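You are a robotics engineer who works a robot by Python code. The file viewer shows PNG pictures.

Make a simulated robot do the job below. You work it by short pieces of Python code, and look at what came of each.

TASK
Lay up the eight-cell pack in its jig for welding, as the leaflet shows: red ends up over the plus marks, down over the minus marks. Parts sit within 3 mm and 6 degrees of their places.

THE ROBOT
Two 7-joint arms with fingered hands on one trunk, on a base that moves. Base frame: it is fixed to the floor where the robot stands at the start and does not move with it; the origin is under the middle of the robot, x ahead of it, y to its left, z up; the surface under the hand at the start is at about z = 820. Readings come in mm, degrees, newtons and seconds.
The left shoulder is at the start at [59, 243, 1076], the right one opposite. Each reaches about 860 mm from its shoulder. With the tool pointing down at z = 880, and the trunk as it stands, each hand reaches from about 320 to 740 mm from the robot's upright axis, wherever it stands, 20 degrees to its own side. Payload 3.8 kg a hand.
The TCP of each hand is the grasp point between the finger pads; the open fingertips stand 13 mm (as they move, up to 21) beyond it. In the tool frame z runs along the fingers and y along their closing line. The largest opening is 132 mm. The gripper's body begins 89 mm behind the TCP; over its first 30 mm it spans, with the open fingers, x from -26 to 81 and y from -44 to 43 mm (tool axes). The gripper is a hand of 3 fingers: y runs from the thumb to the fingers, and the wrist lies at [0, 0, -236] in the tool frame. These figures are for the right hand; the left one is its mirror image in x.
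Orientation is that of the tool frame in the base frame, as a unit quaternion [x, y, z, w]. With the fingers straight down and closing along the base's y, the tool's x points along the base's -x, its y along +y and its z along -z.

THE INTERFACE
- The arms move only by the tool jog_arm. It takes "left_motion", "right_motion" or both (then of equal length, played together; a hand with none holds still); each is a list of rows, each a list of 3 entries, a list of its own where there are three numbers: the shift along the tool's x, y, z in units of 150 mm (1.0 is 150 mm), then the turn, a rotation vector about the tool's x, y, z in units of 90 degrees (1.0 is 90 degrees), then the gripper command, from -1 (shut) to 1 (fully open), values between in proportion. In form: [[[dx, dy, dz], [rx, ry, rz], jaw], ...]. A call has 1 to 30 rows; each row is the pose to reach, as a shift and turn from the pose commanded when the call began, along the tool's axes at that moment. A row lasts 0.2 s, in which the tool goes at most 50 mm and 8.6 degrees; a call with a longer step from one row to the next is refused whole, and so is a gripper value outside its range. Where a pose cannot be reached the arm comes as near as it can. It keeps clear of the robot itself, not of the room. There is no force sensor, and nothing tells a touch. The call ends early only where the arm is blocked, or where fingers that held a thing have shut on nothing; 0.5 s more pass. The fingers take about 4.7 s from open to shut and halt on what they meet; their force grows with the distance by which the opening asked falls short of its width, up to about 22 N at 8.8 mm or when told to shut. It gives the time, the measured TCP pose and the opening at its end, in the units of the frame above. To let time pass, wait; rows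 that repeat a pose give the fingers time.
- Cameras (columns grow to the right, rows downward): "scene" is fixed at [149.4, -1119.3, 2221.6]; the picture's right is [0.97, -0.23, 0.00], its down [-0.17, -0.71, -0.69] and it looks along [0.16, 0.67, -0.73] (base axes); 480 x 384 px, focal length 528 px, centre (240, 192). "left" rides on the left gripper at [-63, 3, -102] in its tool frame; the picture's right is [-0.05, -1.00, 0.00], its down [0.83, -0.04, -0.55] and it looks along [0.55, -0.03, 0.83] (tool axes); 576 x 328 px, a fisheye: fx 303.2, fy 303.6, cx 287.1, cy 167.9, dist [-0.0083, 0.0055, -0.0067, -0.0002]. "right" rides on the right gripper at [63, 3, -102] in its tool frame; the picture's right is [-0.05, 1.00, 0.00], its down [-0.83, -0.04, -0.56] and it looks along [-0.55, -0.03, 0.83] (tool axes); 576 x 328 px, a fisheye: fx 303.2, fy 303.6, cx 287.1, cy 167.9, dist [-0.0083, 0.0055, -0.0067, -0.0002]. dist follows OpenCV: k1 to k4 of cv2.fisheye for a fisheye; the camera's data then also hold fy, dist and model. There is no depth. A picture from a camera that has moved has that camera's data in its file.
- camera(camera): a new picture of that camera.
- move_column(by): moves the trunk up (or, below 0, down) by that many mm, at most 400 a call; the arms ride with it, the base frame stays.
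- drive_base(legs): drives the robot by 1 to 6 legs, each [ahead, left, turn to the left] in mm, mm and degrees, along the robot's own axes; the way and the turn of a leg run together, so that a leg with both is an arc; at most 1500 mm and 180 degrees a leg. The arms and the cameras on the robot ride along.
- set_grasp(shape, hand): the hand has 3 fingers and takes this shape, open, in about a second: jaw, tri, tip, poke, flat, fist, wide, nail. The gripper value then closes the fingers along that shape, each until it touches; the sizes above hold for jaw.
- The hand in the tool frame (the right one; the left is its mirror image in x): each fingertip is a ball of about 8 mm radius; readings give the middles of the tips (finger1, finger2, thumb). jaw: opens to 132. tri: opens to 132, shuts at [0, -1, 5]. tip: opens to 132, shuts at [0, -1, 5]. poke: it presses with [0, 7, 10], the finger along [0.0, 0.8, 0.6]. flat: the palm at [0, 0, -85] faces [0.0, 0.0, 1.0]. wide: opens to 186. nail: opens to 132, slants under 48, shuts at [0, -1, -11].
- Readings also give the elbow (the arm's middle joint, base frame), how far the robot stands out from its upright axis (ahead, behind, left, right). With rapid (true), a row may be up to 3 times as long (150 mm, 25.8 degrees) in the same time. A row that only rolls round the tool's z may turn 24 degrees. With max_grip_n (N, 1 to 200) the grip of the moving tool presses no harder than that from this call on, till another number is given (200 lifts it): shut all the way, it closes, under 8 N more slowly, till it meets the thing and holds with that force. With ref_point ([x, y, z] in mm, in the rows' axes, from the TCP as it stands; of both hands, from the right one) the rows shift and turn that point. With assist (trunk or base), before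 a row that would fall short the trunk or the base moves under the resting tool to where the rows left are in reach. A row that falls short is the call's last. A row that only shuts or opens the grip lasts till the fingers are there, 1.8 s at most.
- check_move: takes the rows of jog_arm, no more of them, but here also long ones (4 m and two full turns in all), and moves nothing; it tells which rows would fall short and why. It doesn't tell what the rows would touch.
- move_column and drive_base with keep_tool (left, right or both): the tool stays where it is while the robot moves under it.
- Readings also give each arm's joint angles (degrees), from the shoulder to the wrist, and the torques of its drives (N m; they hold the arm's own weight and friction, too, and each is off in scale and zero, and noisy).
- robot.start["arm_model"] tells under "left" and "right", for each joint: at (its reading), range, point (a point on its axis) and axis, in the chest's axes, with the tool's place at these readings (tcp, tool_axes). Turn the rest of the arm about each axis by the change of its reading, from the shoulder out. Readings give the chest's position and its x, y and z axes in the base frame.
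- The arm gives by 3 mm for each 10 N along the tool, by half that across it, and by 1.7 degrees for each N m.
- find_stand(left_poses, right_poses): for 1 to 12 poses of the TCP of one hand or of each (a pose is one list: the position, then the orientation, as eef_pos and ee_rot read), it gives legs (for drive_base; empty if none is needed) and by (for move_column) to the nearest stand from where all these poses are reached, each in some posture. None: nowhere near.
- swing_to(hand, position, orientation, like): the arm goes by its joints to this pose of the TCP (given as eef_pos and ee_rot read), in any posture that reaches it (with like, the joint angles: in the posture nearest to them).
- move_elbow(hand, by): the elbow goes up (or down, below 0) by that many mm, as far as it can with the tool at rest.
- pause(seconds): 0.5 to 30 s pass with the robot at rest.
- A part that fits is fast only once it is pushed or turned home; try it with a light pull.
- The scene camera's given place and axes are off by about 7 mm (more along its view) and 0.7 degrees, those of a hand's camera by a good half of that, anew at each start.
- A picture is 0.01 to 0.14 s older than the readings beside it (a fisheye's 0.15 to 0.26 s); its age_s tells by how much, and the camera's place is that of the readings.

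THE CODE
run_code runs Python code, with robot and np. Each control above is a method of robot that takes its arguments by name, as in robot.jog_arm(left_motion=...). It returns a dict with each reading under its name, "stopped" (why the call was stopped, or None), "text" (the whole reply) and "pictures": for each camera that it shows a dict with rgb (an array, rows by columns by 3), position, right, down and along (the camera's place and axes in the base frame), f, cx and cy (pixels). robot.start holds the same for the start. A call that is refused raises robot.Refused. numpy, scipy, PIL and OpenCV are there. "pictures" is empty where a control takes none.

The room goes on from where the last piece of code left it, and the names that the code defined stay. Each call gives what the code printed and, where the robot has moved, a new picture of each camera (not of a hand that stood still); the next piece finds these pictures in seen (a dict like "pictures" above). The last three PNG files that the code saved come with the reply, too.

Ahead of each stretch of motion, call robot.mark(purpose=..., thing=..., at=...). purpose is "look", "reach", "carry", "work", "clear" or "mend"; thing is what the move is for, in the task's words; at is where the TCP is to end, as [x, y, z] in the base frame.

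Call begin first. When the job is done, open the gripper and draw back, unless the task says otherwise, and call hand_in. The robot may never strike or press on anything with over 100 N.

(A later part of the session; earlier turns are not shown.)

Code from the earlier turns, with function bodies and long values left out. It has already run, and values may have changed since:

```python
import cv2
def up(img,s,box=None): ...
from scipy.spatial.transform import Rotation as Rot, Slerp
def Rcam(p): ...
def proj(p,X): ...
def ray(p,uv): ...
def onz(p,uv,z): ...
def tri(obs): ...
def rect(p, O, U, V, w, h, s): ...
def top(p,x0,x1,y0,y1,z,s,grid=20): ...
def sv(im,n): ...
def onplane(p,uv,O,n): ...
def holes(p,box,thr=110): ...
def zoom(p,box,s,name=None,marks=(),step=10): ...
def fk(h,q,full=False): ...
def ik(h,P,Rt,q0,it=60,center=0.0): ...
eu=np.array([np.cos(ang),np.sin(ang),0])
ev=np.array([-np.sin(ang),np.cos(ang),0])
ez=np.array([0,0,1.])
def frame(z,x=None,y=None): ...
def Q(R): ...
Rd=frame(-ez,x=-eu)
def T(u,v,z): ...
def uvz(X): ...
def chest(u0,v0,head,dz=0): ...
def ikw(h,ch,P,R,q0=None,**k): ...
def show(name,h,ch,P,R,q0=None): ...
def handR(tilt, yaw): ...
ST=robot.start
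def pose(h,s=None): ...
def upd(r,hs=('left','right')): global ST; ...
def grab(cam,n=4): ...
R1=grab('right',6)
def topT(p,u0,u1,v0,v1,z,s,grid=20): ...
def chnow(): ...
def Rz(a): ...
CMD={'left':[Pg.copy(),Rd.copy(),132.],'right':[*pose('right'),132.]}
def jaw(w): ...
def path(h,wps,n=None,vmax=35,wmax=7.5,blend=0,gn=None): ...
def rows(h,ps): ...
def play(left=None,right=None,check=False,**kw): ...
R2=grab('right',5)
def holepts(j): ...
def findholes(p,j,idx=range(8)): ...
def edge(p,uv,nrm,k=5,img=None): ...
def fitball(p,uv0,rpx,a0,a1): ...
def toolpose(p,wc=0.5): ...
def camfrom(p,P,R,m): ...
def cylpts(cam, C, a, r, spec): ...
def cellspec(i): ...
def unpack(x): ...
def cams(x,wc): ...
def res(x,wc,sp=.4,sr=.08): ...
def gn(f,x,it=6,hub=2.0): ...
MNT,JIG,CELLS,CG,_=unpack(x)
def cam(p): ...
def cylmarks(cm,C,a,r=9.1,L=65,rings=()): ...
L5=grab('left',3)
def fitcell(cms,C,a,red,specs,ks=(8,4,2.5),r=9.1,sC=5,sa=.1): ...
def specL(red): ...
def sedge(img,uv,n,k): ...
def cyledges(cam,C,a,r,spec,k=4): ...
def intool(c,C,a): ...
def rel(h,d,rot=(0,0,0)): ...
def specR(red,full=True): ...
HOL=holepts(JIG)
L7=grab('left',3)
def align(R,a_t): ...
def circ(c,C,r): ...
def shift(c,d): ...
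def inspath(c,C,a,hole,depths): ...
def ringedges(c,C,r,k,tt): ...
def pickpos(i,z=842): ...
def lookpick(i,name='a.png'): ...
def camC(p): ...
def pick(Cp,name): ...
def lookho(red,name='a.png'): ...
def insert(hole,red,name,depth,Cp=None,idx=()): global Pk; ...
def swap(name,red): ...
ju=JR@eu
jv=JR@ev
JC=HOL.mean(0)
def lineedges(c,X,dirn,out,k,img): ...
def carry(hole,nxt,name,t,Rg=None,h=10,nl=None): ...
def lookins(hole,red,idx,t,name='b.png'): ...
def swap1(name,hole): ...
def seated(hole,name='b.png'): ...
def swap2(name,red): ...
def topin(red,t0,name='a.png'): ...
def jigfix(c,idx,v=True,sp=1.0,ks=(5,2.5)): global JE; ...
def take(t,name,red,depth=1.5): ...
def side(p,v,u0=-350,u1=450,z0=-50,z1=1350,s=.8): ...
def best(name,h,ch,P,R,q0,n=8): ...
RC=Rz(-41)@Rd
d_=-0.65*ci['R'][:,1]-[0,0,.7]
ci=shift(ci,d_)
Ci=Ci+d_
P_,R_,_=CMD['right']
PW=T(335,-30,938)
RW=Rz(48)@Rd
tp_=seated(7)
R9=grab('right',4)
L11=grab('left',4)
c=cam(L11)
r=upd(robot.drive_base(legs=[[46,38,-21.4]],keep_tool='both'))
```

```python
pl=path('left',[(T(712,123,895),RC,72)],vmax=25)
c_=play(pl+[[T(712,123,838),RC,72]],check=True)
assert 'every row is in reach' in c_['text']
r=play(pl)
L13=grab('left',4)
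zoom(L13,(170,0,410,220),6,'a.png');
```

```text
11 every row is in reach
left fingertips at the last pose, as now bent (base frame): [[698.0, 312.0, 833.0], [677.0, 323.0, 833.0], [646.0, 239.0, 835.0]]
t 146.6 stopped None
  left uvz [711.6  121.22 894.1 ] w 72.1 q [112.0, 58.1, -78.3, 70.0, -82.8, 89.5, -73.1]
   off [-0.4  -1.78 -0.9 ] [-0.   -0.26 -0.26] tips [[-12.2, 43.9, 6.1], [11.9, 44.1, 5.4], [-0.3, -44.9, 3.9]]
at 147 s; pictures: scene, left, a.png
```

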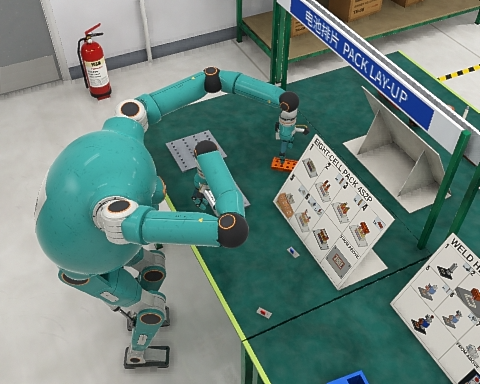

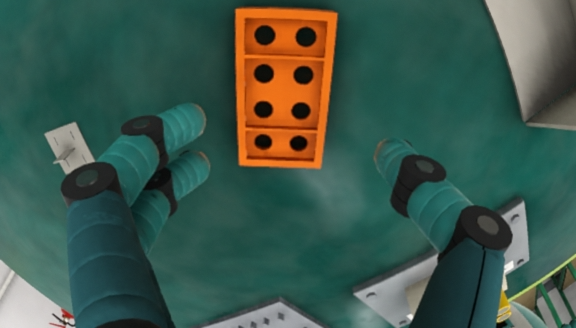

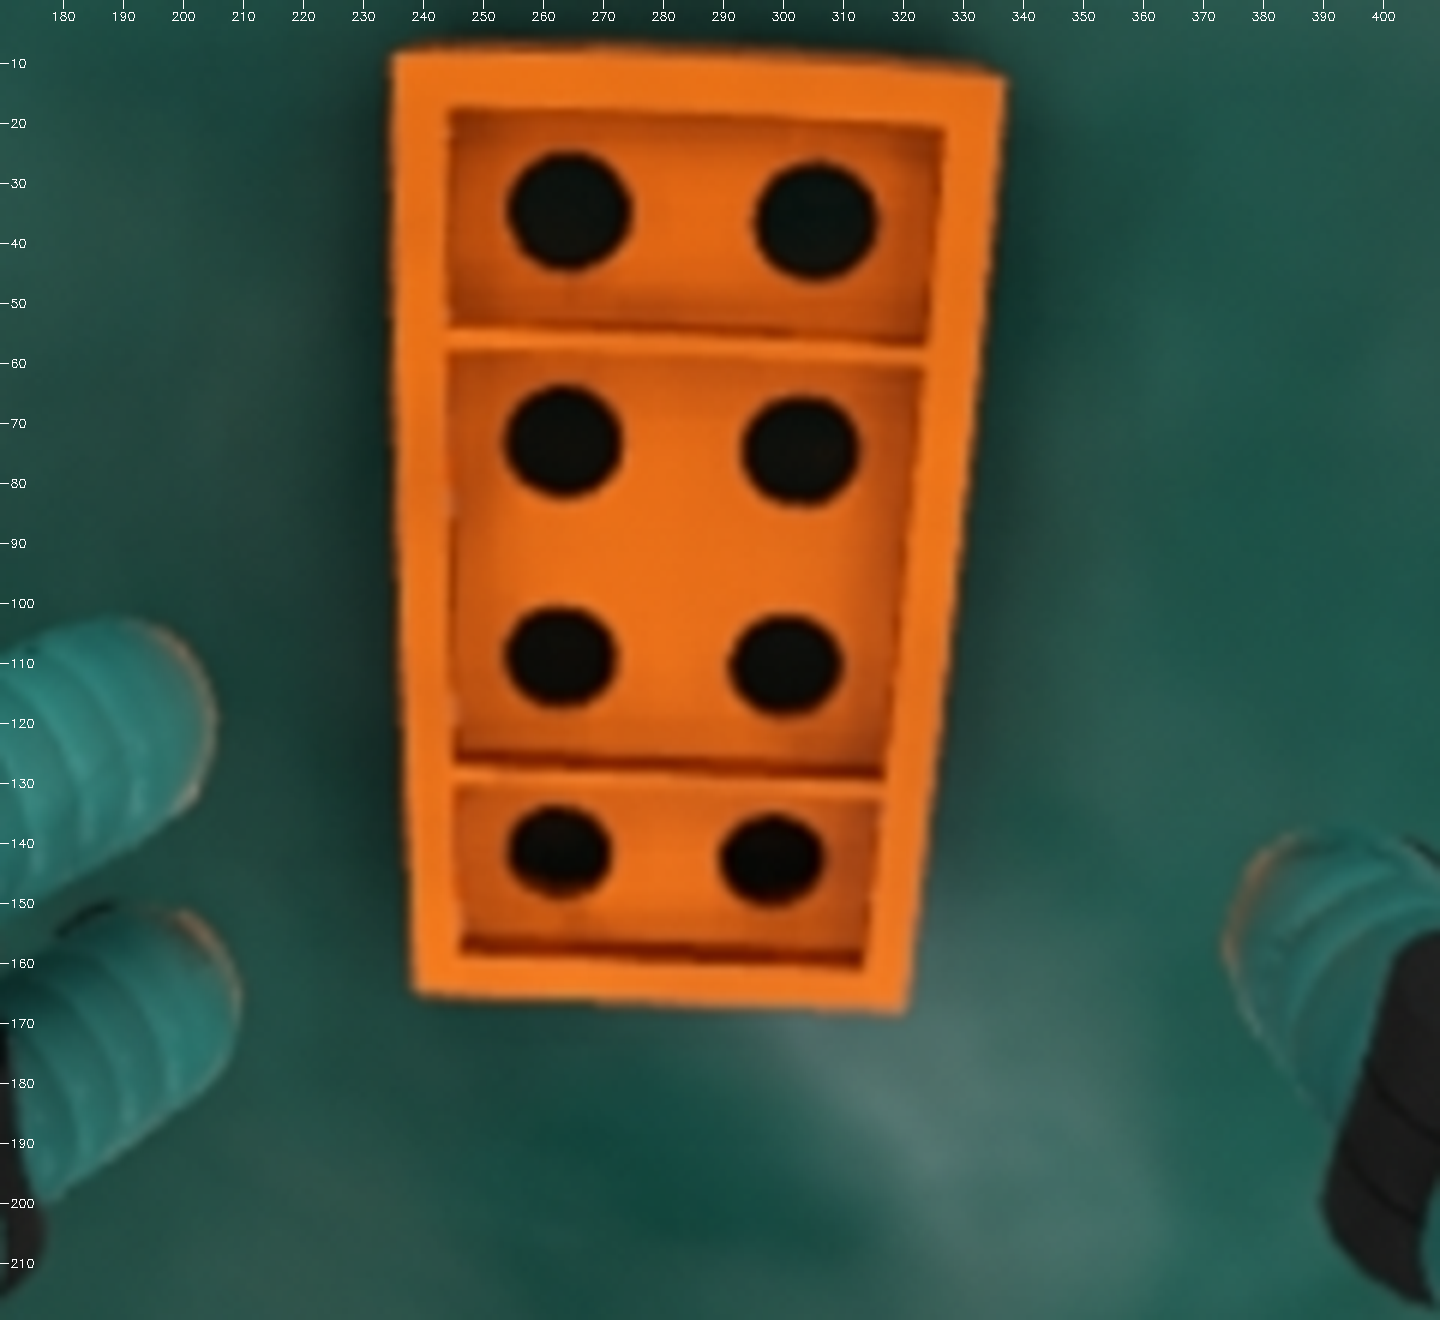

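```python
PT=JIG[4]
CHO=np.array([[a*PT,b*PT,0] for a in (-1.5,-.5,.5,1.5) for b in (.5,-.5)])   # cover frame: x long, z up, origin on the pocket floor
def blobs(c,P,R,pts,fn,half=9,s=8):
    out={}
    for i,q in enumerate(pts):
        C=P+R@q;k=0
        for it in range(2):
            im=rect(c,C-half*R[:,0]-half*R[:,1],R[:,0],R[:,1],2*half,2*half,s).astype(float)
            n,l,st,cc=cv2.connectedComponentsWithStats(fn(im).astype(np.uint8)); k=l[half*s,half*s]
            if k==0: break
            C=C+(cc[k][0]/s-half)*R[:,0]+(cc[k][1]/s-half)*R[:,1]
        if k: out[i]=(proj(c,C),2*np.sqrt(st[k][4]/np.pi)/s)
    return out
def pnp(c,P,R,pts,uv,sp=5,sr=(.1,.1,5)):
    g=lambda x:(P+x[:3],R@Rot.from_rotvec(x[3:],degrees=True).as_matrix())
    x,sd,rr=gn(lambda x:np.r_[(proj(c,g(x)[0]+pts@g(x)[1].T)-uv).ravel()/.2,x[:3]/sp,x[3:]/np.array(sr)],np.zeros(6),5)
    return (*g(x),np.abs(rr[:-6]).max()*.2)
c=cam(L13); Pc=T(712,124,838); Rc=Rz(13.02-41)
o=blobs(c,Pc,Rc,CHO,lambda im:im[...,0]<110); print([round(float(v[1]),1) for v in o.values()])
Pc,Rc,e=pnp(c,Pc,Rc,CHO[list(o)],np.array([v[0] for v in o.values()])); print(uvz(Pc),Rot.from_matrix(Rc).as_rotvec(degrees=True)-[0,0,13.02],e,'tool',uvz(c['P']))
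for dz in (2,3):
    print(dz,(onz(c,np.array([[234.7,8.3],[337.3,12.3],[320.7,168.3],[238.3,165],[244,17.3],[326.8,20.8],[313.3,161],[246.2,158.2],[244,54],[244,57.8],[245.3,127],[245.3,130.3]]),Pc[2]+dz)-Pc)@Rc)
print((onz(c,np.array([[280,156.3],[280,125.3]]),Pc[2])-Pc)@Rc)
for p in (L5,L7,R1,R2):
    cc=cam(p); o=blobs(cc,Pc,Rc,CHO,lambda im:im[...,0]<130); a,b,e=pnp(cc,Pc,Rc,CHO[list(o)],np.array([v[0] for v in o.values()]),sp=2); print(uvz(a),e)
```

```text
[]
Traceback (most recent call last):
  File "code60", line 21, in <module>
    Pc,Rc,e=pnp(c,Pc,Rc,CHO[list(o)],np.array([v[0] for v in o.values()])); print(uvz(Pc),Rot.from_matrix(Rc).as_rotvec(degrees=True)-[0,0,13.02],e,'tool',uvz(c['P']))
            ~~~^^^^^^^^^^^^^^^^^^^^^^^^^^^^^^^^^^^^^^^^^^^^^^^^^^^^^^^^^^^
  File "code60", line 17, in pnp
    x,sd,rr=gn(lambda x:np.r_[(proj(c,g(x)[0]+pts@g(x)[1].T)-uv).ravel()/.2,x[:3]/sp,x[3:]/np.array(sr)],np.zeros(6),5)
            ~~^^^^^^^^^^^^^^^^^^^^^^^^^^^^^^^^^^^^^^^^^^^^^^^^^^^^^^^^^^^^^^^^^^^^^^^^^^^^^^^^^^^^^^^^^^^^^^^^^^^^^^^^^
  File "code16", line 5, in gn
    r=f(x); J=np.stack([(f(x+1e-3*e)-r)/1e-3 for e in np.eye(len(x))],1)
  File "code60", line 17, in <lambda>
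    x,sd,rr=gn(lambda x:np.r_[(proj(c,g(x)[0]+pts@g(x)[1].T)-uv).ravel()/.2,x[:3]/sp,x[3:]/np.array(sr)],np.zeros(6),5)
                               ~~~~~~~~~~~~~~~~~~~~~~~~~~~~~^~~
ValueError: operands could not be broadcast together with shapes (0,2) (0,)
at 147 s; pictures: none, as the robot has not moved
```

```python
Pc=onz(c,np.array([281.8,92]),838); Rc=Rz(13.02-41)
o=blobs(c,Pc,Rc,CHO,lambda im:im[...,0]<110); print([round(float(v[1]),1) for v in o.values()])
Pc,Rc,e=pnp(c,Pc,Rc,CHO[list(o)],np.array([v[0] for v in o.values()])); print(uvz(Pc),Rot.from_matrix(Rc).as_rotvec(degrees=True)-[0,0,13.02],e,'tool',uvz(c['P']))
for dz in (2,3):
    print(dz,(onz(c,np.array([[234.7,8.3],[337.3,12.3],[320.7,168.3],[238.3,165],[244,17.3],[326.8,20.8],[313.3,161],[246.2,158.2],[244,54],[244,57.8],[245.3,127],[245.3,130.3]]),Pc[2]+dz)-Pc)@Rc)
print((onz(c,np.array([[280,156.3],[280,125.3]]),Pc[2])-Pc)@Rc)
for p in (L5,L7,R1,R2):
    cc=cam(p); o=blobs(cc,Pc,Rc,CHO,lambda im:im[...,0]<130)
    if o: a,b,e=pnp(cc,Pc,Rc,CHO[list(o)],np.array([v[0] for v in o.values()]),sp=2); print(uvz(a),e)
```

```text
[10.5, 10.6, 10.6, 10.6, 10.7, 10.7, 10.8, 10.8]
[717.87 122.37 829.93] [ -0.01  -0.03 -40.68] 0.20840514596659432 tool [711.2  122.21 894.85]
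2 [[ 49.07  27.47   1.97]
 [ 49.22 -27.39   1.97]
 [-51.23 -27.49   2.03]
 [-51.17  27.55   2.03]
 [ 43.96  22.38   1.97]
 [ 43.91 -22.1    1.97]
 [-45.72 -21.99   2.03]
 [-45.59  22.06   2.03]
 [ 22.98  22.29   1.99]
 [ 20.76  22.29   1.99]
 [-22.86  22.07   2.01]
 [-25.15  22.12   2.01]]
3 [[ 49.13  27.3    2.97]
 [ 49.29 -27.23   2.97]
 [-50.56 -27.33   3.03]
 [-50.51  27.38   3.03]
 [ 44.06  22.24   2.97]
 [ 44.01 -21.97   2.97]
 [-45.08 -21.87   3.03]
 [-44.96  21.92   3.03]
 [ 23.21  22.15   2.99]
 [ 21.    22.16   2.99]
 [-22.36  21.93   3.01]
 [-24.64  21.98   3.01]]
[[-44.38  -0.05   0.03]
 [-21.85   0.69   0.01]]
[717.05 122.19 831.8 ] 0.1911435386328577
[717.42 122.08 832.  ] 0.1636013621848491
[719.03 121.77 830.9 ] 0.18954741833175603
[718.85 119.68 832.08] 0.155880796104384
at 147 s; pictures: none, as the robot has not moved
```

```python
def goal(h,c,P,R):
    """command that brings the tool, now seen at c['P'],c['R'], to P,R"""
    return CMD[h][0]+(P-c['P']),R@c['R'].T@CMD[h][1]
Rt=frame(-ez,x=-Rc[:,0]); Pg,Rg=goal('left',c,Pc+[0,0,5.4],Rt)
Rg=Slerp([0,1],Rot.from_matrix([Rg,Rt]))(.4).as_matrix(); print(uvz(Pg))
robot.mark(purpose='reach',thing='orange top holder',at=Pg.tolist())
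t0=np.array(ST['left_joint torques'])
r=play(path('left',[(Pg+[0,0,22],Rg,66),(Pg,Rg,66)],n=7,blend=.3,vmax=25)); print(np.array(r['left_joint torques'])-t0)
L14=grab('left',3); c=cam(L14)
def fitcover(c,Pc,Rc,sr=(.1,.1,5),thr=lambda im:im[...,0]<110):
    o=blobs(c,Pc,Rc,CHO,thr); o={i:v for i,v in o.items() if 9.8<v[1]<11.6}
    P,R,e=pnp(c,Pc,Rc,CHO[list(o)],np.array([v[0] for v in o.values()]),sr=sr)
    print('cover',uvz(P),'yaw %.2f'%(np.degrees(np.arctan2(R[:,0]@ev,R[:,0]@eu))),'tilt',uvz(R[:,2])[:2]*57.3,'n',len(o),'res %.2f'%e,'in tool',c['R'].T@(P-c['P'])); return P,R
Pc2,Rc2=fitcover(c,Pc,Rc)
```

```text
[718.67 123.16 835.48]
t 148.2 stopped None
  left uvz [718.46 121.17 836.8 ] w 65.7 q [106.9, 55.6, -79.3, 67.7, -85.2, 84.0, -73.7]
   off [-0.21 -1.99  1.32] [ 0.01 -0.14 -0.12] tips [[-11.1, 41.4, 5.3], [11.8, 40.7, 4.9], [-0.1, -42.3, 3.5]]
[ 0.57  0.65 -0.49  0.36 -0.01  0.    0.02]
cover [717.18 122.35 829.55] yaw -40.55 tilt [-0.03  0.02] n 8 res 0.17 in tool [1.49 0.58 7.42]
at 148 s; pictures: scene, left
```

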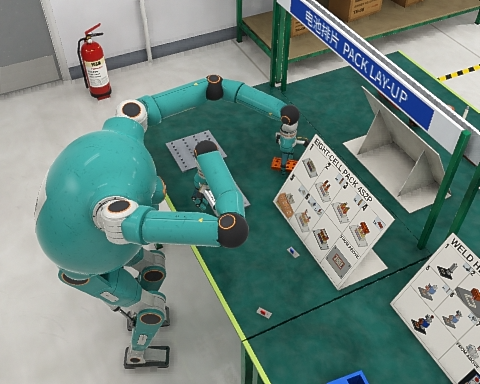

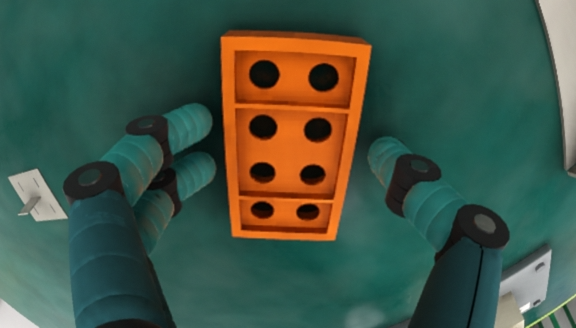

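```python
P_,R_=rel('left',[1.2,0.3,2.3]); t0=np.array(ST['left_joint torques'])
r=play([[P_,R_,66],[P_,R_,0]]); print(np.array(r['left_joint torques'])-t0)
L15=grab('left',3); c=cam(L15)
Pc2,Rc2=fitcover(c,Pc,Rc,sr=(3,3,5))
def covermarks(c,P,R):
    def ring(a,b,z): 
        K=np.array([[a,b,z],[a,-b,z],[-a,-b,z],[-a,b,z],[a,b,z]]); return proj(c,P+np.concatenate([np.linspace(K[i],K[i+1],8) for i in range(4)])@R.T)
    return [ring(49.3,27,4.5),ring(49.3,27,-11),ring(44.2,21.8,4.5)]
zoom(L15,(170,10,420,250),4,'a.png',covermarks(c,Pc2,Rc2));
```

```text
t 149.9 stopped None
  left uvz [719.14 122.35 833.9 ] w 48.8 q [106.7, 55.6, -79.3, 67.7, -85.3, 83.7, -73.8]
   off [ 1.2  -1.82  0.72] [-0.05 -0.25 -0.12] tips [[-11.9, 33.5, 4.7], [12.0, 33.3, 5.2], [0.1, -33.3, 4.1]]
[-0.48 -0.09  0.29 -0.58  0.1   0.1  -0.07]
cover [717.96 122.91 831.92] yaw -40.67 tilt [0.02 0.45] n 6 res 0.18 in tool [ 1.08 -0.05  2.37]
at 150 s; pictures: scene, left, a.png
```

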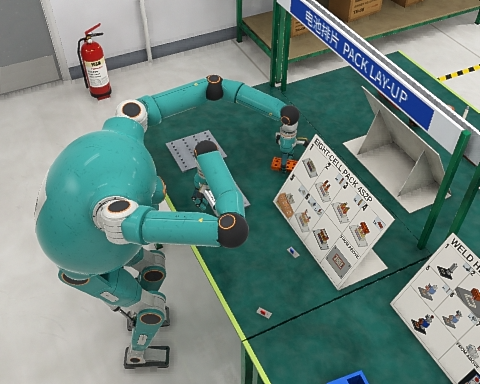

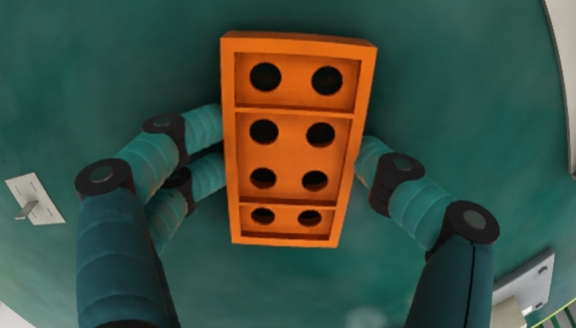

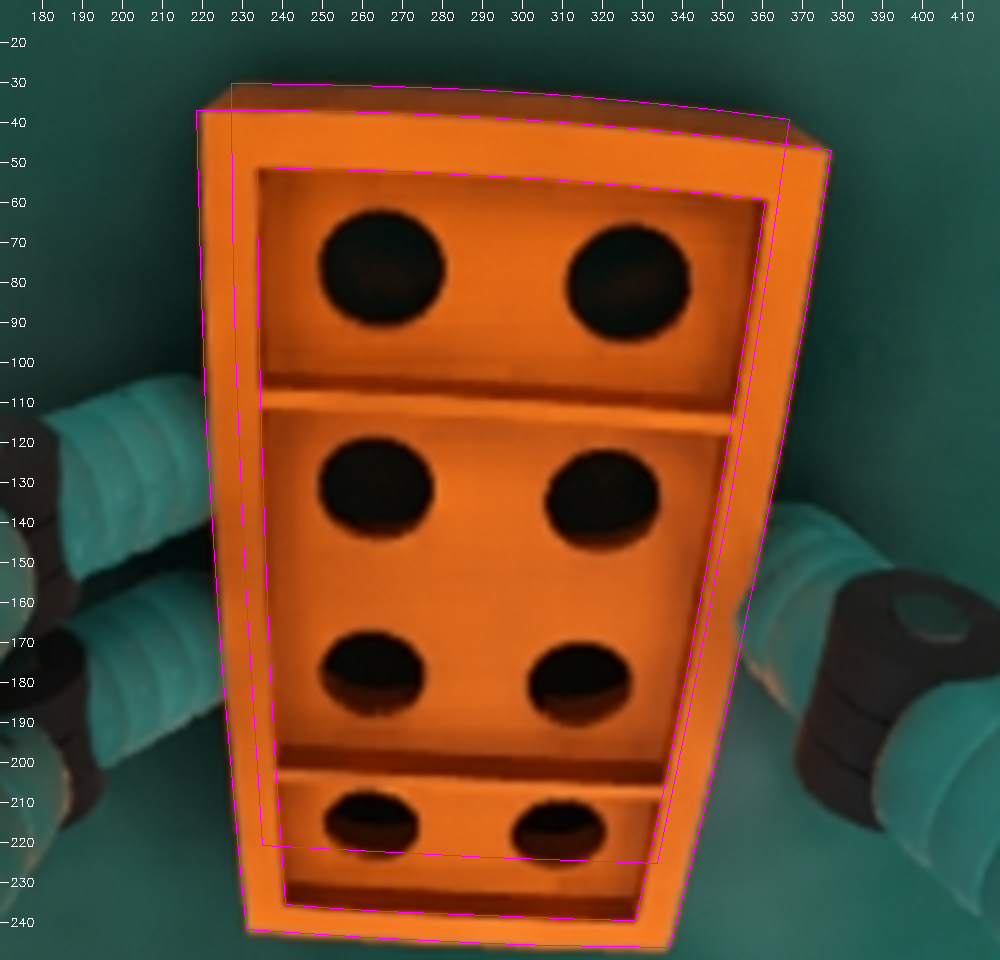

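```python
cov_t=c['R'].T@(Pc2-c['P']); cov_R=c['R'].T@Rc2
RJ=Rz(13.018-90+JIG[3])  # cover frame on the jig
Rg=RJ@cov_R.T; Pg=JC+[0,0,36+10+11]-Rg@cov_t
P_,R_,_=CMD['left']
pl=path('left',[(P_+[0,0,45],R_,0),(Pg+T(110,8,22),Slerp([0,1],Rot.from_matrix([R_,Rg]))(.6).as_matrix(),0),(Pg+[0,0,16],Rg,0),(Pg,Rg,0)],blend=.8,vmax=24)
c_=play(pl+[[Pg-[0,0,22],Rg,0]],check=True); assert 'every row is in reach' in c_['text']
robot.mark(purpose='carry',thing='orange top holder',at=(Pg-[0,0,19]).tolist())
r=play(pl)
L16=grab('left',4);R11=grab('right',4); c=cam(L16); cr=cam(R11)
Pc3=c['P']+c['R']@cov_t; Rc3=c['R']@cov_R
def jigmarks(c):
    def ring(a,b,z): 
        K=np.array([[a,b,z],[a,-b,z],[-a,-b,z],[-a,b,z],[a,b,z]]); return proj(c,JC+np.concatenate([np.linspace(K[i],K[i+1],12) for i in range(4)])@RJ.T)
    return [ring(52.7,29.7,.5),ring(52.7,29.7,-35.5)]
zoom(L16,(130,0,450,260),5,'a.png',covermarks(c,Pc3,Rc3)+jigmarks(c)+[circ(c,h+[0,0,36],9.1) for h in HOL]);zoom(R11,(180,120,420,328),6,'b.png',covermarks(cr,Pc3,Rc3)+jigmarks(cr));
```

```text
18 every row is in reach
left fingertips at the last pose, as now bent (base frame): [[447.0, 188.0, 894.0], [442.0, 212.0, 894.0], [380.0, 186.0, 895.0]]
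t 153.9 stopped None
  left uvz [445.43  94.9  921.8 ] w 48.7 q [115.2, 63.3, -71.3, 126.6, -78.4, 89.8, -69.5]
   off [ 0.32 -1.13  0.87] [-0.01 -0.29 -0.01] tips [[-11.9, 33.5, 4.7], [12.0, 33.3, 5.2], [0.1, -33.3, 4.1]]
at 154 s; pictures: scene, left, a.png, b.png
```

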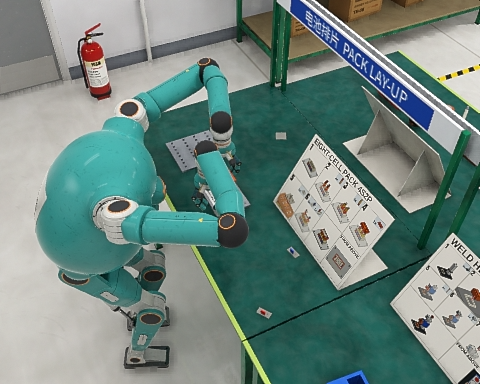

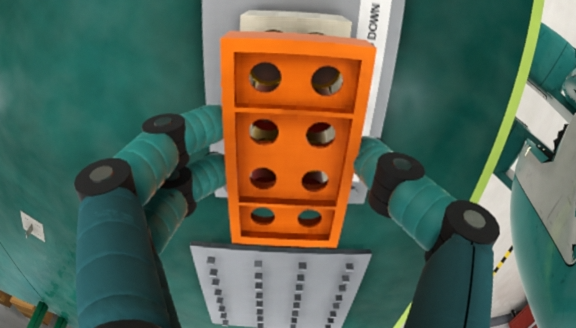

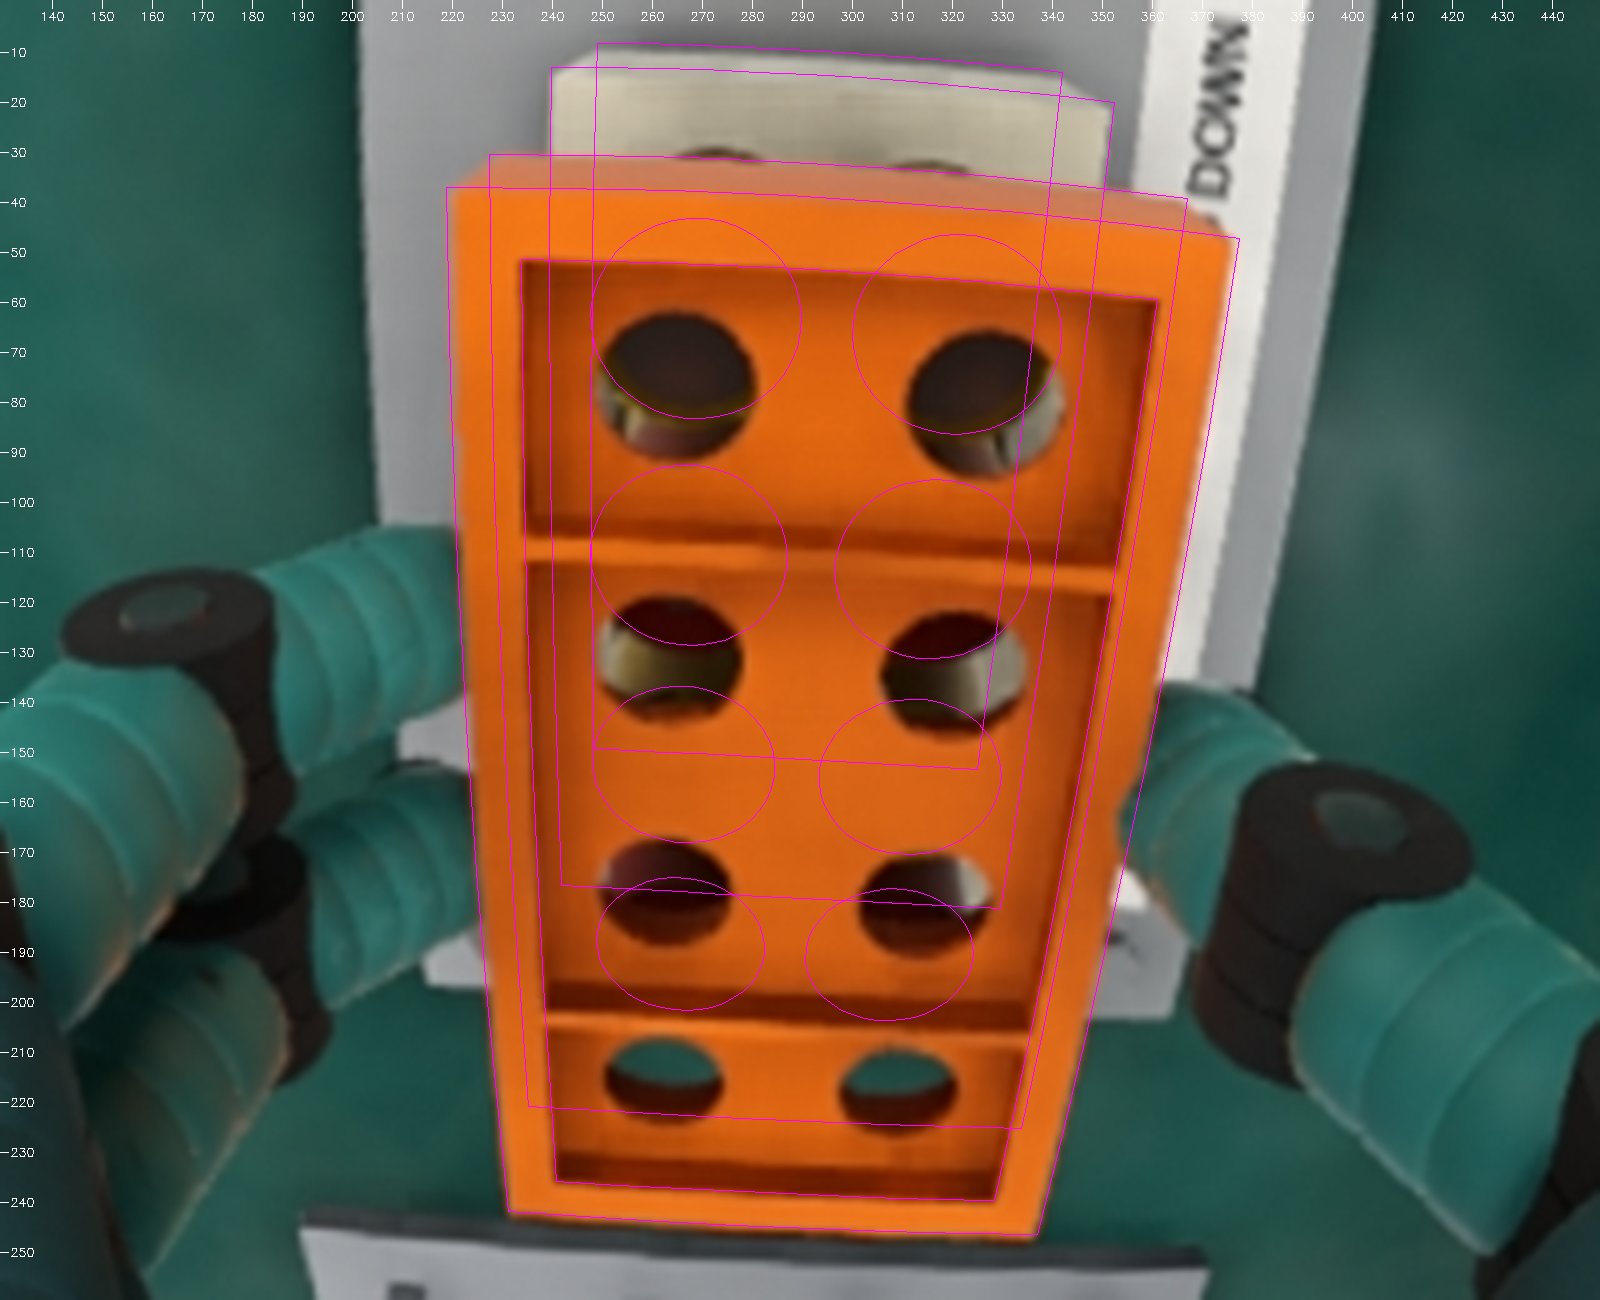

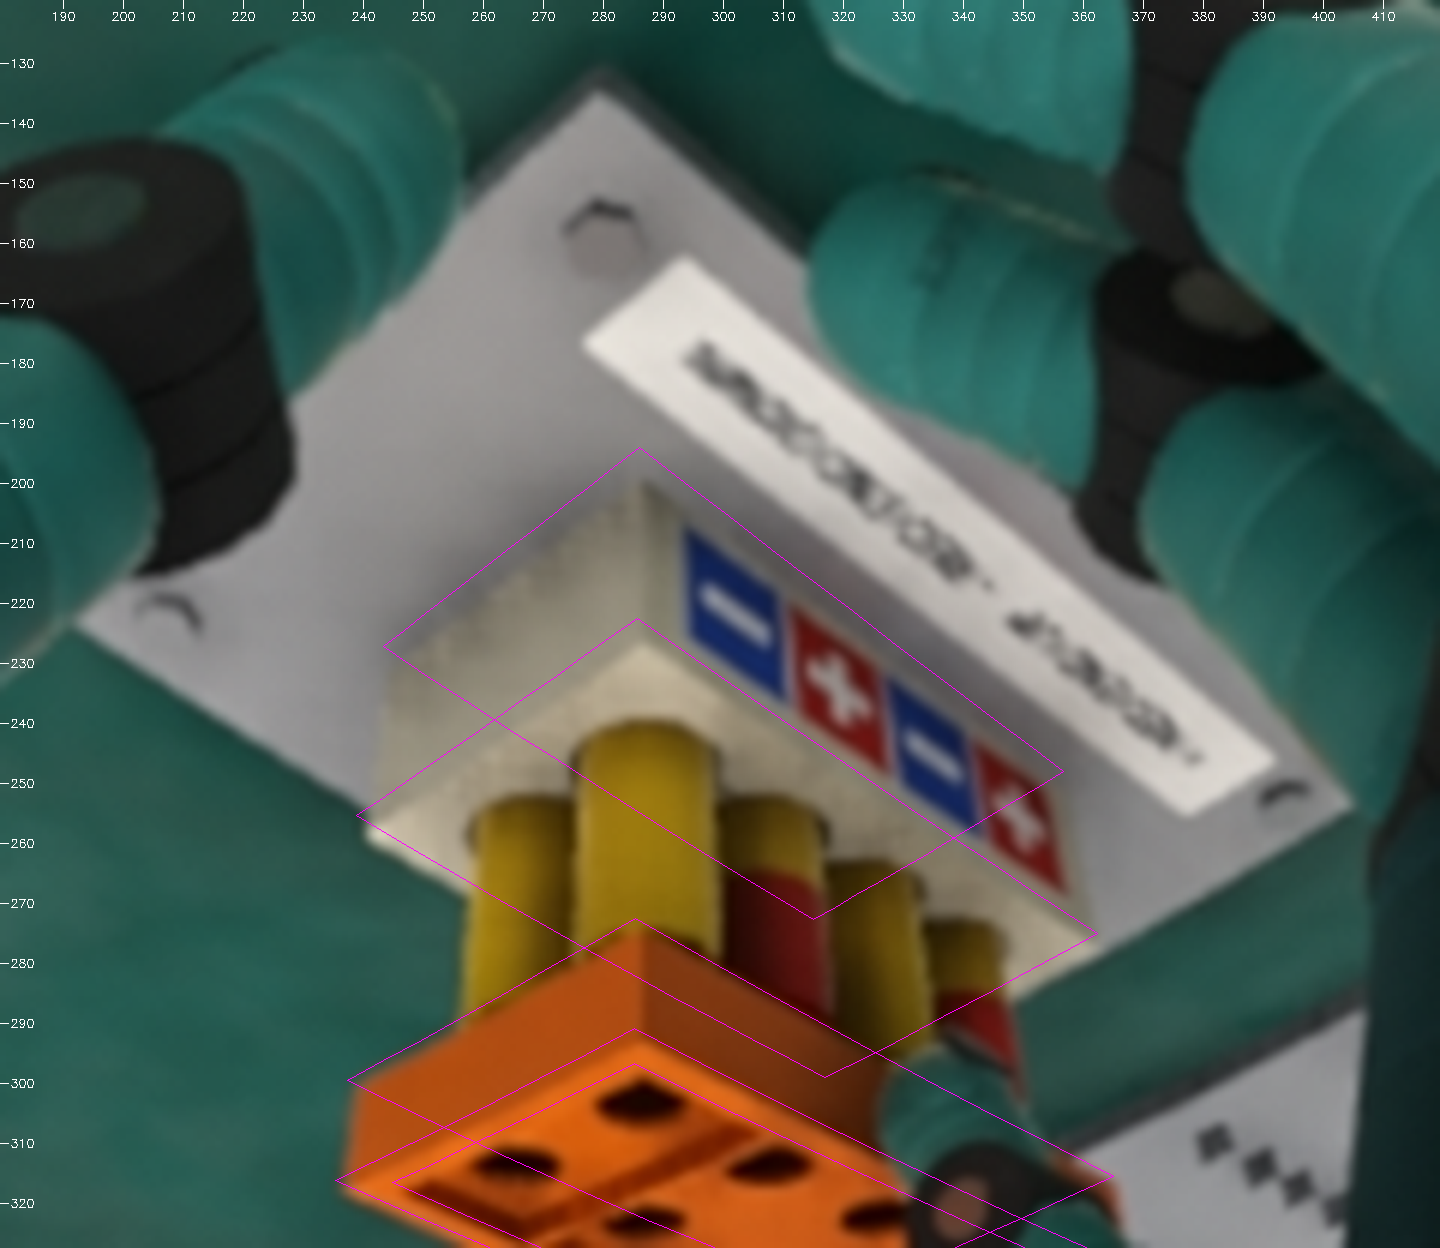

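```python
print('cover-jig',uvz(Pc3-JC),Rot.from_matrix(RJ.T@Rc3).as_rotvec(degrees=True))
g=dict(c); g['rgb']=np.clip((c['rgb']/255.)**.45*300,0,255).astype(np.uint8)
def topJ(c,z,a0,a1,b0,b1,s):
    return rect(c,JC+[0,0,z]+a1*ju+b1*jv,-jv,-ju,b1-b0,a1-a0,s).copy()
im=topJ(g,36,-32,32,-56,20,14)
for h in HOL:
    q=h-JC; cv2.circle(im,(int((20-q@jv)*14),int((32-q@ju)*14)),int(9.1*14),(255,0,255),1)
sv(im,'a.png')
im=topJ(c,.5,-36,36,-62,-35,14)
cv2.rectangle(im,(0,int(6.3*14)),(int((52.5-35)*14),int(65.7*14)),(255,0,255),1)
for h in HOL:
    q=h-JC; cv2.circle(im,(int((-35-q@jv)*14),int((36-q@ju)*14)),int(10.3*14),(255,0,255),1)
sv(im,'b.png')
# right view: pose from block corners, then cover corners
K=np.array([[52.6,-29.7,.5],[52.6,29.7,.5],[-52.8,-29.7,.5]]); uvk=np.array([[286.3,226.3],[240,258.3],[363.5,277.5]])
x,sd,rr=gn(lambda d:np.r_[(proj(shift(cr,d),JC+K@RJ.T)-uvk).ravel()/.4,d/2],np.zeros(3),3); crf=shift(cr,x); print(uvz(x),rr[:6]*.4)
o=blobs(crf,Pc3,Rc3,CHO[:2],lambda im:im[...,0]<120); ol=blobs(c,Pc3,Rc3,CHO[:2],lambda im:im[...,0]-im[...,2]<90)
for i in o: print(i,uvz(tri([(crf,o[i][0]),(c,proj(c,Pc3+Rc3@CHO[i]))])[0]-JC-RJ@CHO[i]),tri([(crf,o[i][0]),(c,proj(c,Pc3+Rc3@CHO[i]))])[1])
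```

```text
cover-jig [-0.06 -0.61 57.85] [ 0.3   0.   -0.02]
[-0.69 -1.7  -2.  ] [ 0.41 -0.38 -0.16  0.13 -0.36  0.23]
0 [-0.06 -0.44 57.81] [array([-0.1, -0. ]), array([0.1, 0.1])]
1 [-0.09 -0.44 57.7 ] [array([-0.1, -0. ]), array([0. , 0.1])]
at 154 s; pictures: a.png, b.png
```

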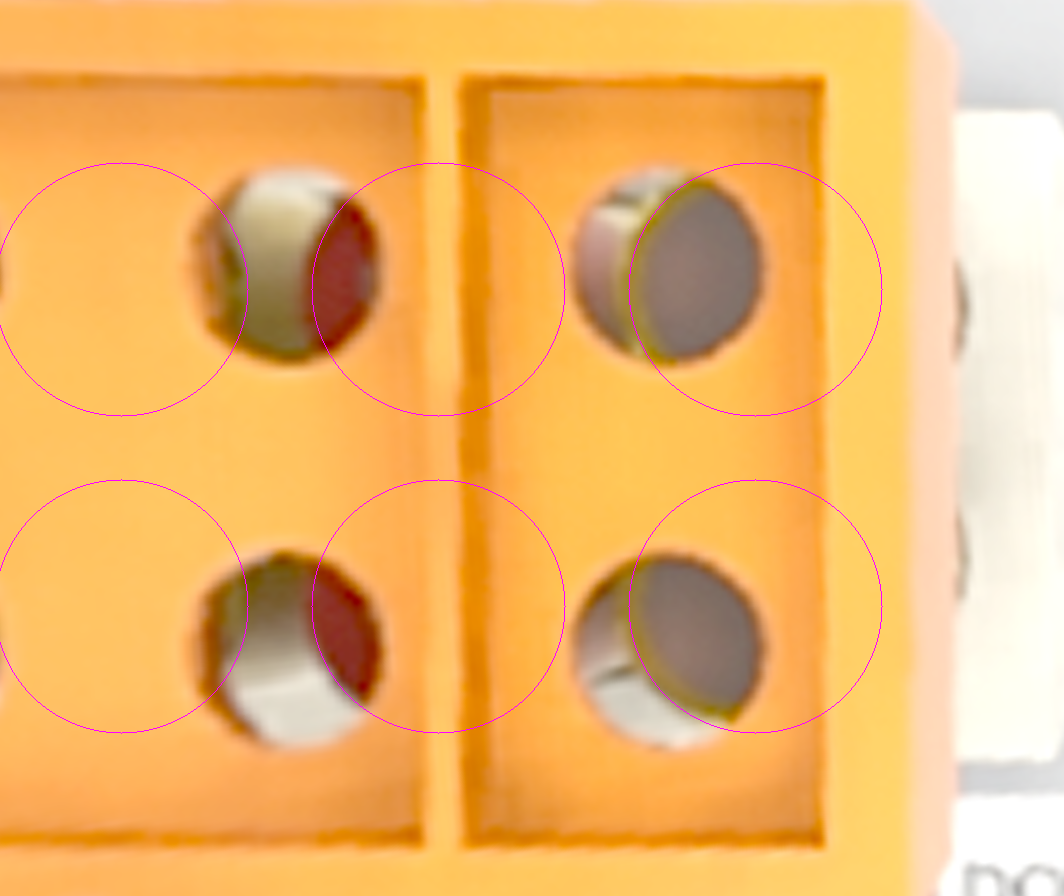

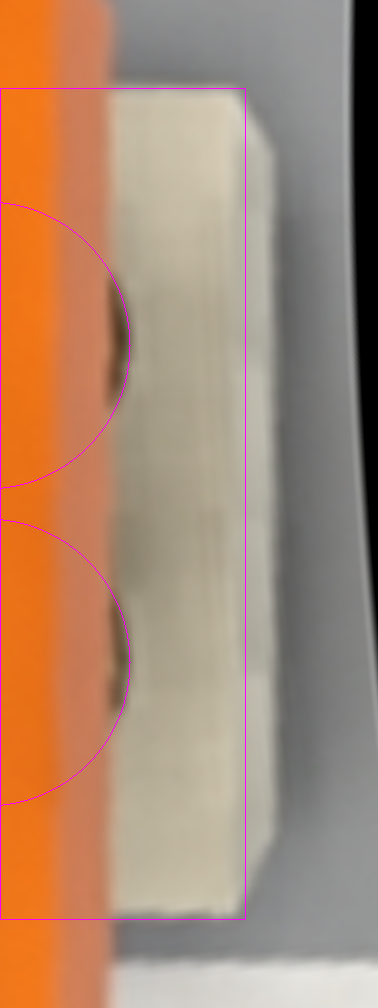

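```python
P0_,R0c,_=CMD['left']; Rg=Rot.from_rotvec(RJ@[-.2,0,0],degrees=True).as_matrix()@R0c; Pb=P0_+T(0,1.1,0)
t0=np.array(ST['left_joint torques'])
r=play([[Pb-[0,0,d],Rg,0] for d in (2.5,6,9,11,13,15.5)]); print(np.array(r['left_joint torques'])-t0)
def coverstate():
    global c
    pl_=grab('left',3); pr_=grab('right',3); c=cam(pl_); q=dict(crf); q['rgb']=pr_['rgb']
    P=c['P']+c['R']@cov_t; R=c['R']@cov_R; print('by hand',uvz(P-JC))
    o=blobs(q,P,R,CHO[:4],lambda im:im[...,0]-im[...,2]<90)
    for i in o:
        d=ray(q,o[i][0]); X0=JC+RJ@CHO[i]; s=((X0-q['position'])[:2]@d[:2])/(d[:2]@d[:2]); print(i,round(float(o[i][1]),1),uvz(q['position']+s*d-X0))
    zoom(pl_,(130,0,450,260),3,'a.png',covermarks(c,P,R));zoom(pr_,(200,180,400,328),6,'b.png',covermarks(q,P,R))
coverstate()
```

```text
t 155.4 stopped None
  left uvz [444.53  97.26 906.  ] w 48.8 q [113.9, 63.1, -73.4, 127.2, -80.8, 87.8, -69.3]
   off [-0.57  0.13  0.57] [ 0.06 -0.58 -0.26] tips [[-11.1, 32.9, 5.3], [12.1, 31.8, 5.0], [0.1, -33.3, 4.1]]
[ 0.33  0.12  0.25  0.1  -0.13 -0.05  0.05]
by hand [ 0.34  1.22 41.47]
0 15.6 [ 1.07 -0.86 46.06]
1 19.9 [-1.15  0.78 42.  ]
2 9.4 [ 0.9  -0.82 43.51]
3 18.3 [-3.8   2.81 42.37]
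at 155 s; pictures: scene, left, a.png, b.png
```

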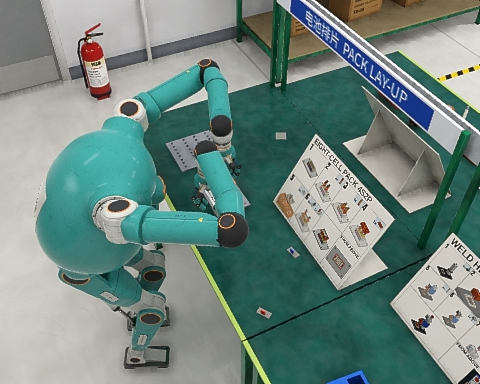

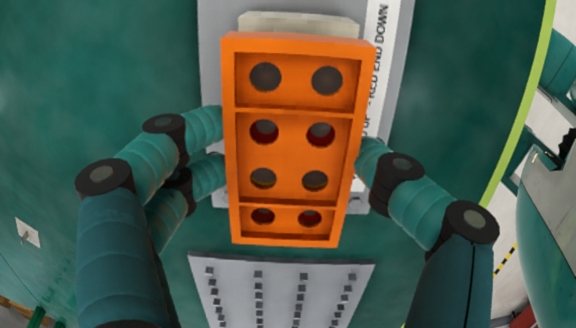

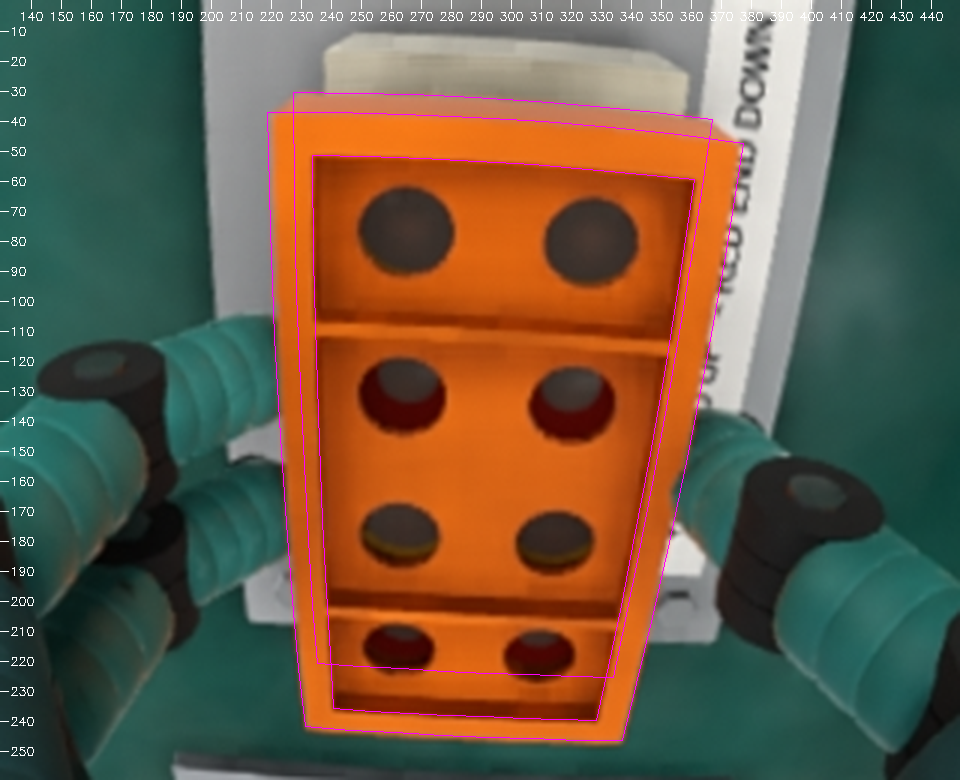

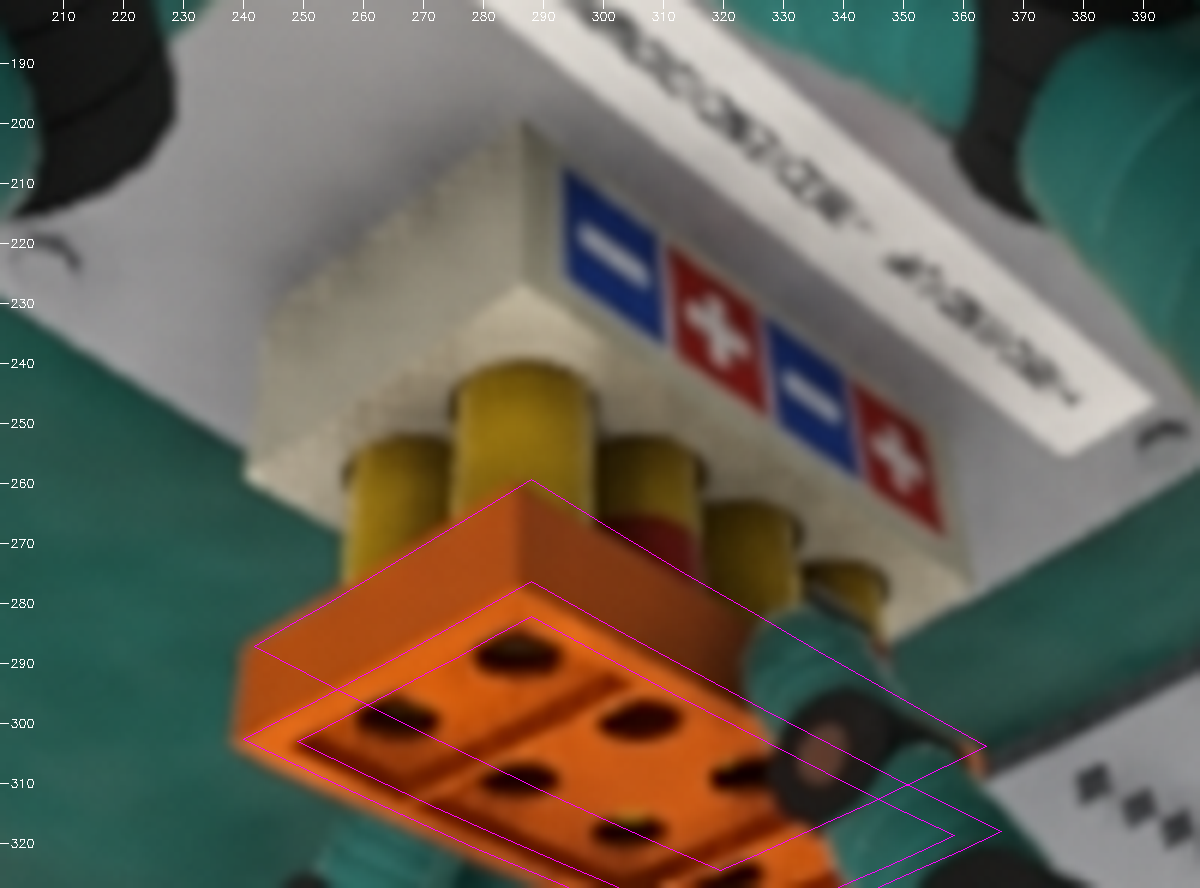

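```python
robot.mark(purpose='work',thing='orange top holder',at=(Pb-[0,0,22.5]).tolist())
r=play([[Pb-[0,0,d],Rg,0] for d in (17.5,19.5,21,22.5)]); print(np.array(r['left_joint torques'])-t0)
def coverstate():
    global c
    pl_=grab('left',3); pr_=grab('right',3); c=cam(pl_); q=dict(crf); q['rgb']=pr_['rgb']
    P=c['P']+c['R']@cov_t; R=c['R']@cov_R; print('by hand',uvz(P-JC))
    o=blobs(q,JC+[0,0,38],RJ,CHO[:4],lambda im:im[...,0]<125)
    for i in o:
        d=ray(q,o[i][0]); X0=JC+RJ@CHO[i]; s=((X0-q['position'])[:2]@d[:2])/(d[:2]@d[:2]); print(i,round(float(o[i][1]),1),uvz(q['position']+s*d-X0))
    zoom(pl_,(180,0,420,260),4,'a.png',covermarks(c,P,R));zoom(pr_,(200,180,400,328),6,'b.png',covermarks(q,JC+[0,0,38],RJ))
coverstate()
```

```text
t 156.5 stopped None
  left uvz [445.67  96.39 903.2 ] w 48.7 q [113.3, 62.9, -73.6, 127.2, -81.4, 87.6, -69.3]
   off [ 0.56 -0.75  4.77] [-0.1  -0.56 -0.26] tips [[-11.1, 32.9, 5.3], [12.1, 31.8, 5.0], [0.1, -33.3, 4.1]]
[-2.18 -0.25 -2.31 -0.12 -0.54 -0.37  0.02]
by hand [ 0.88  0.9  38.12]
0 7.2 [ 1.15 -0.93 38.85]
1 19.0 [-2.56  1.72 37.7 ]
2 9.8 [ 0.35 -0.31 38.38]
3 17.7 [-4.23  3.12 37.77]
at 157 s; pictures: scene, left, a.png, b.png
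```

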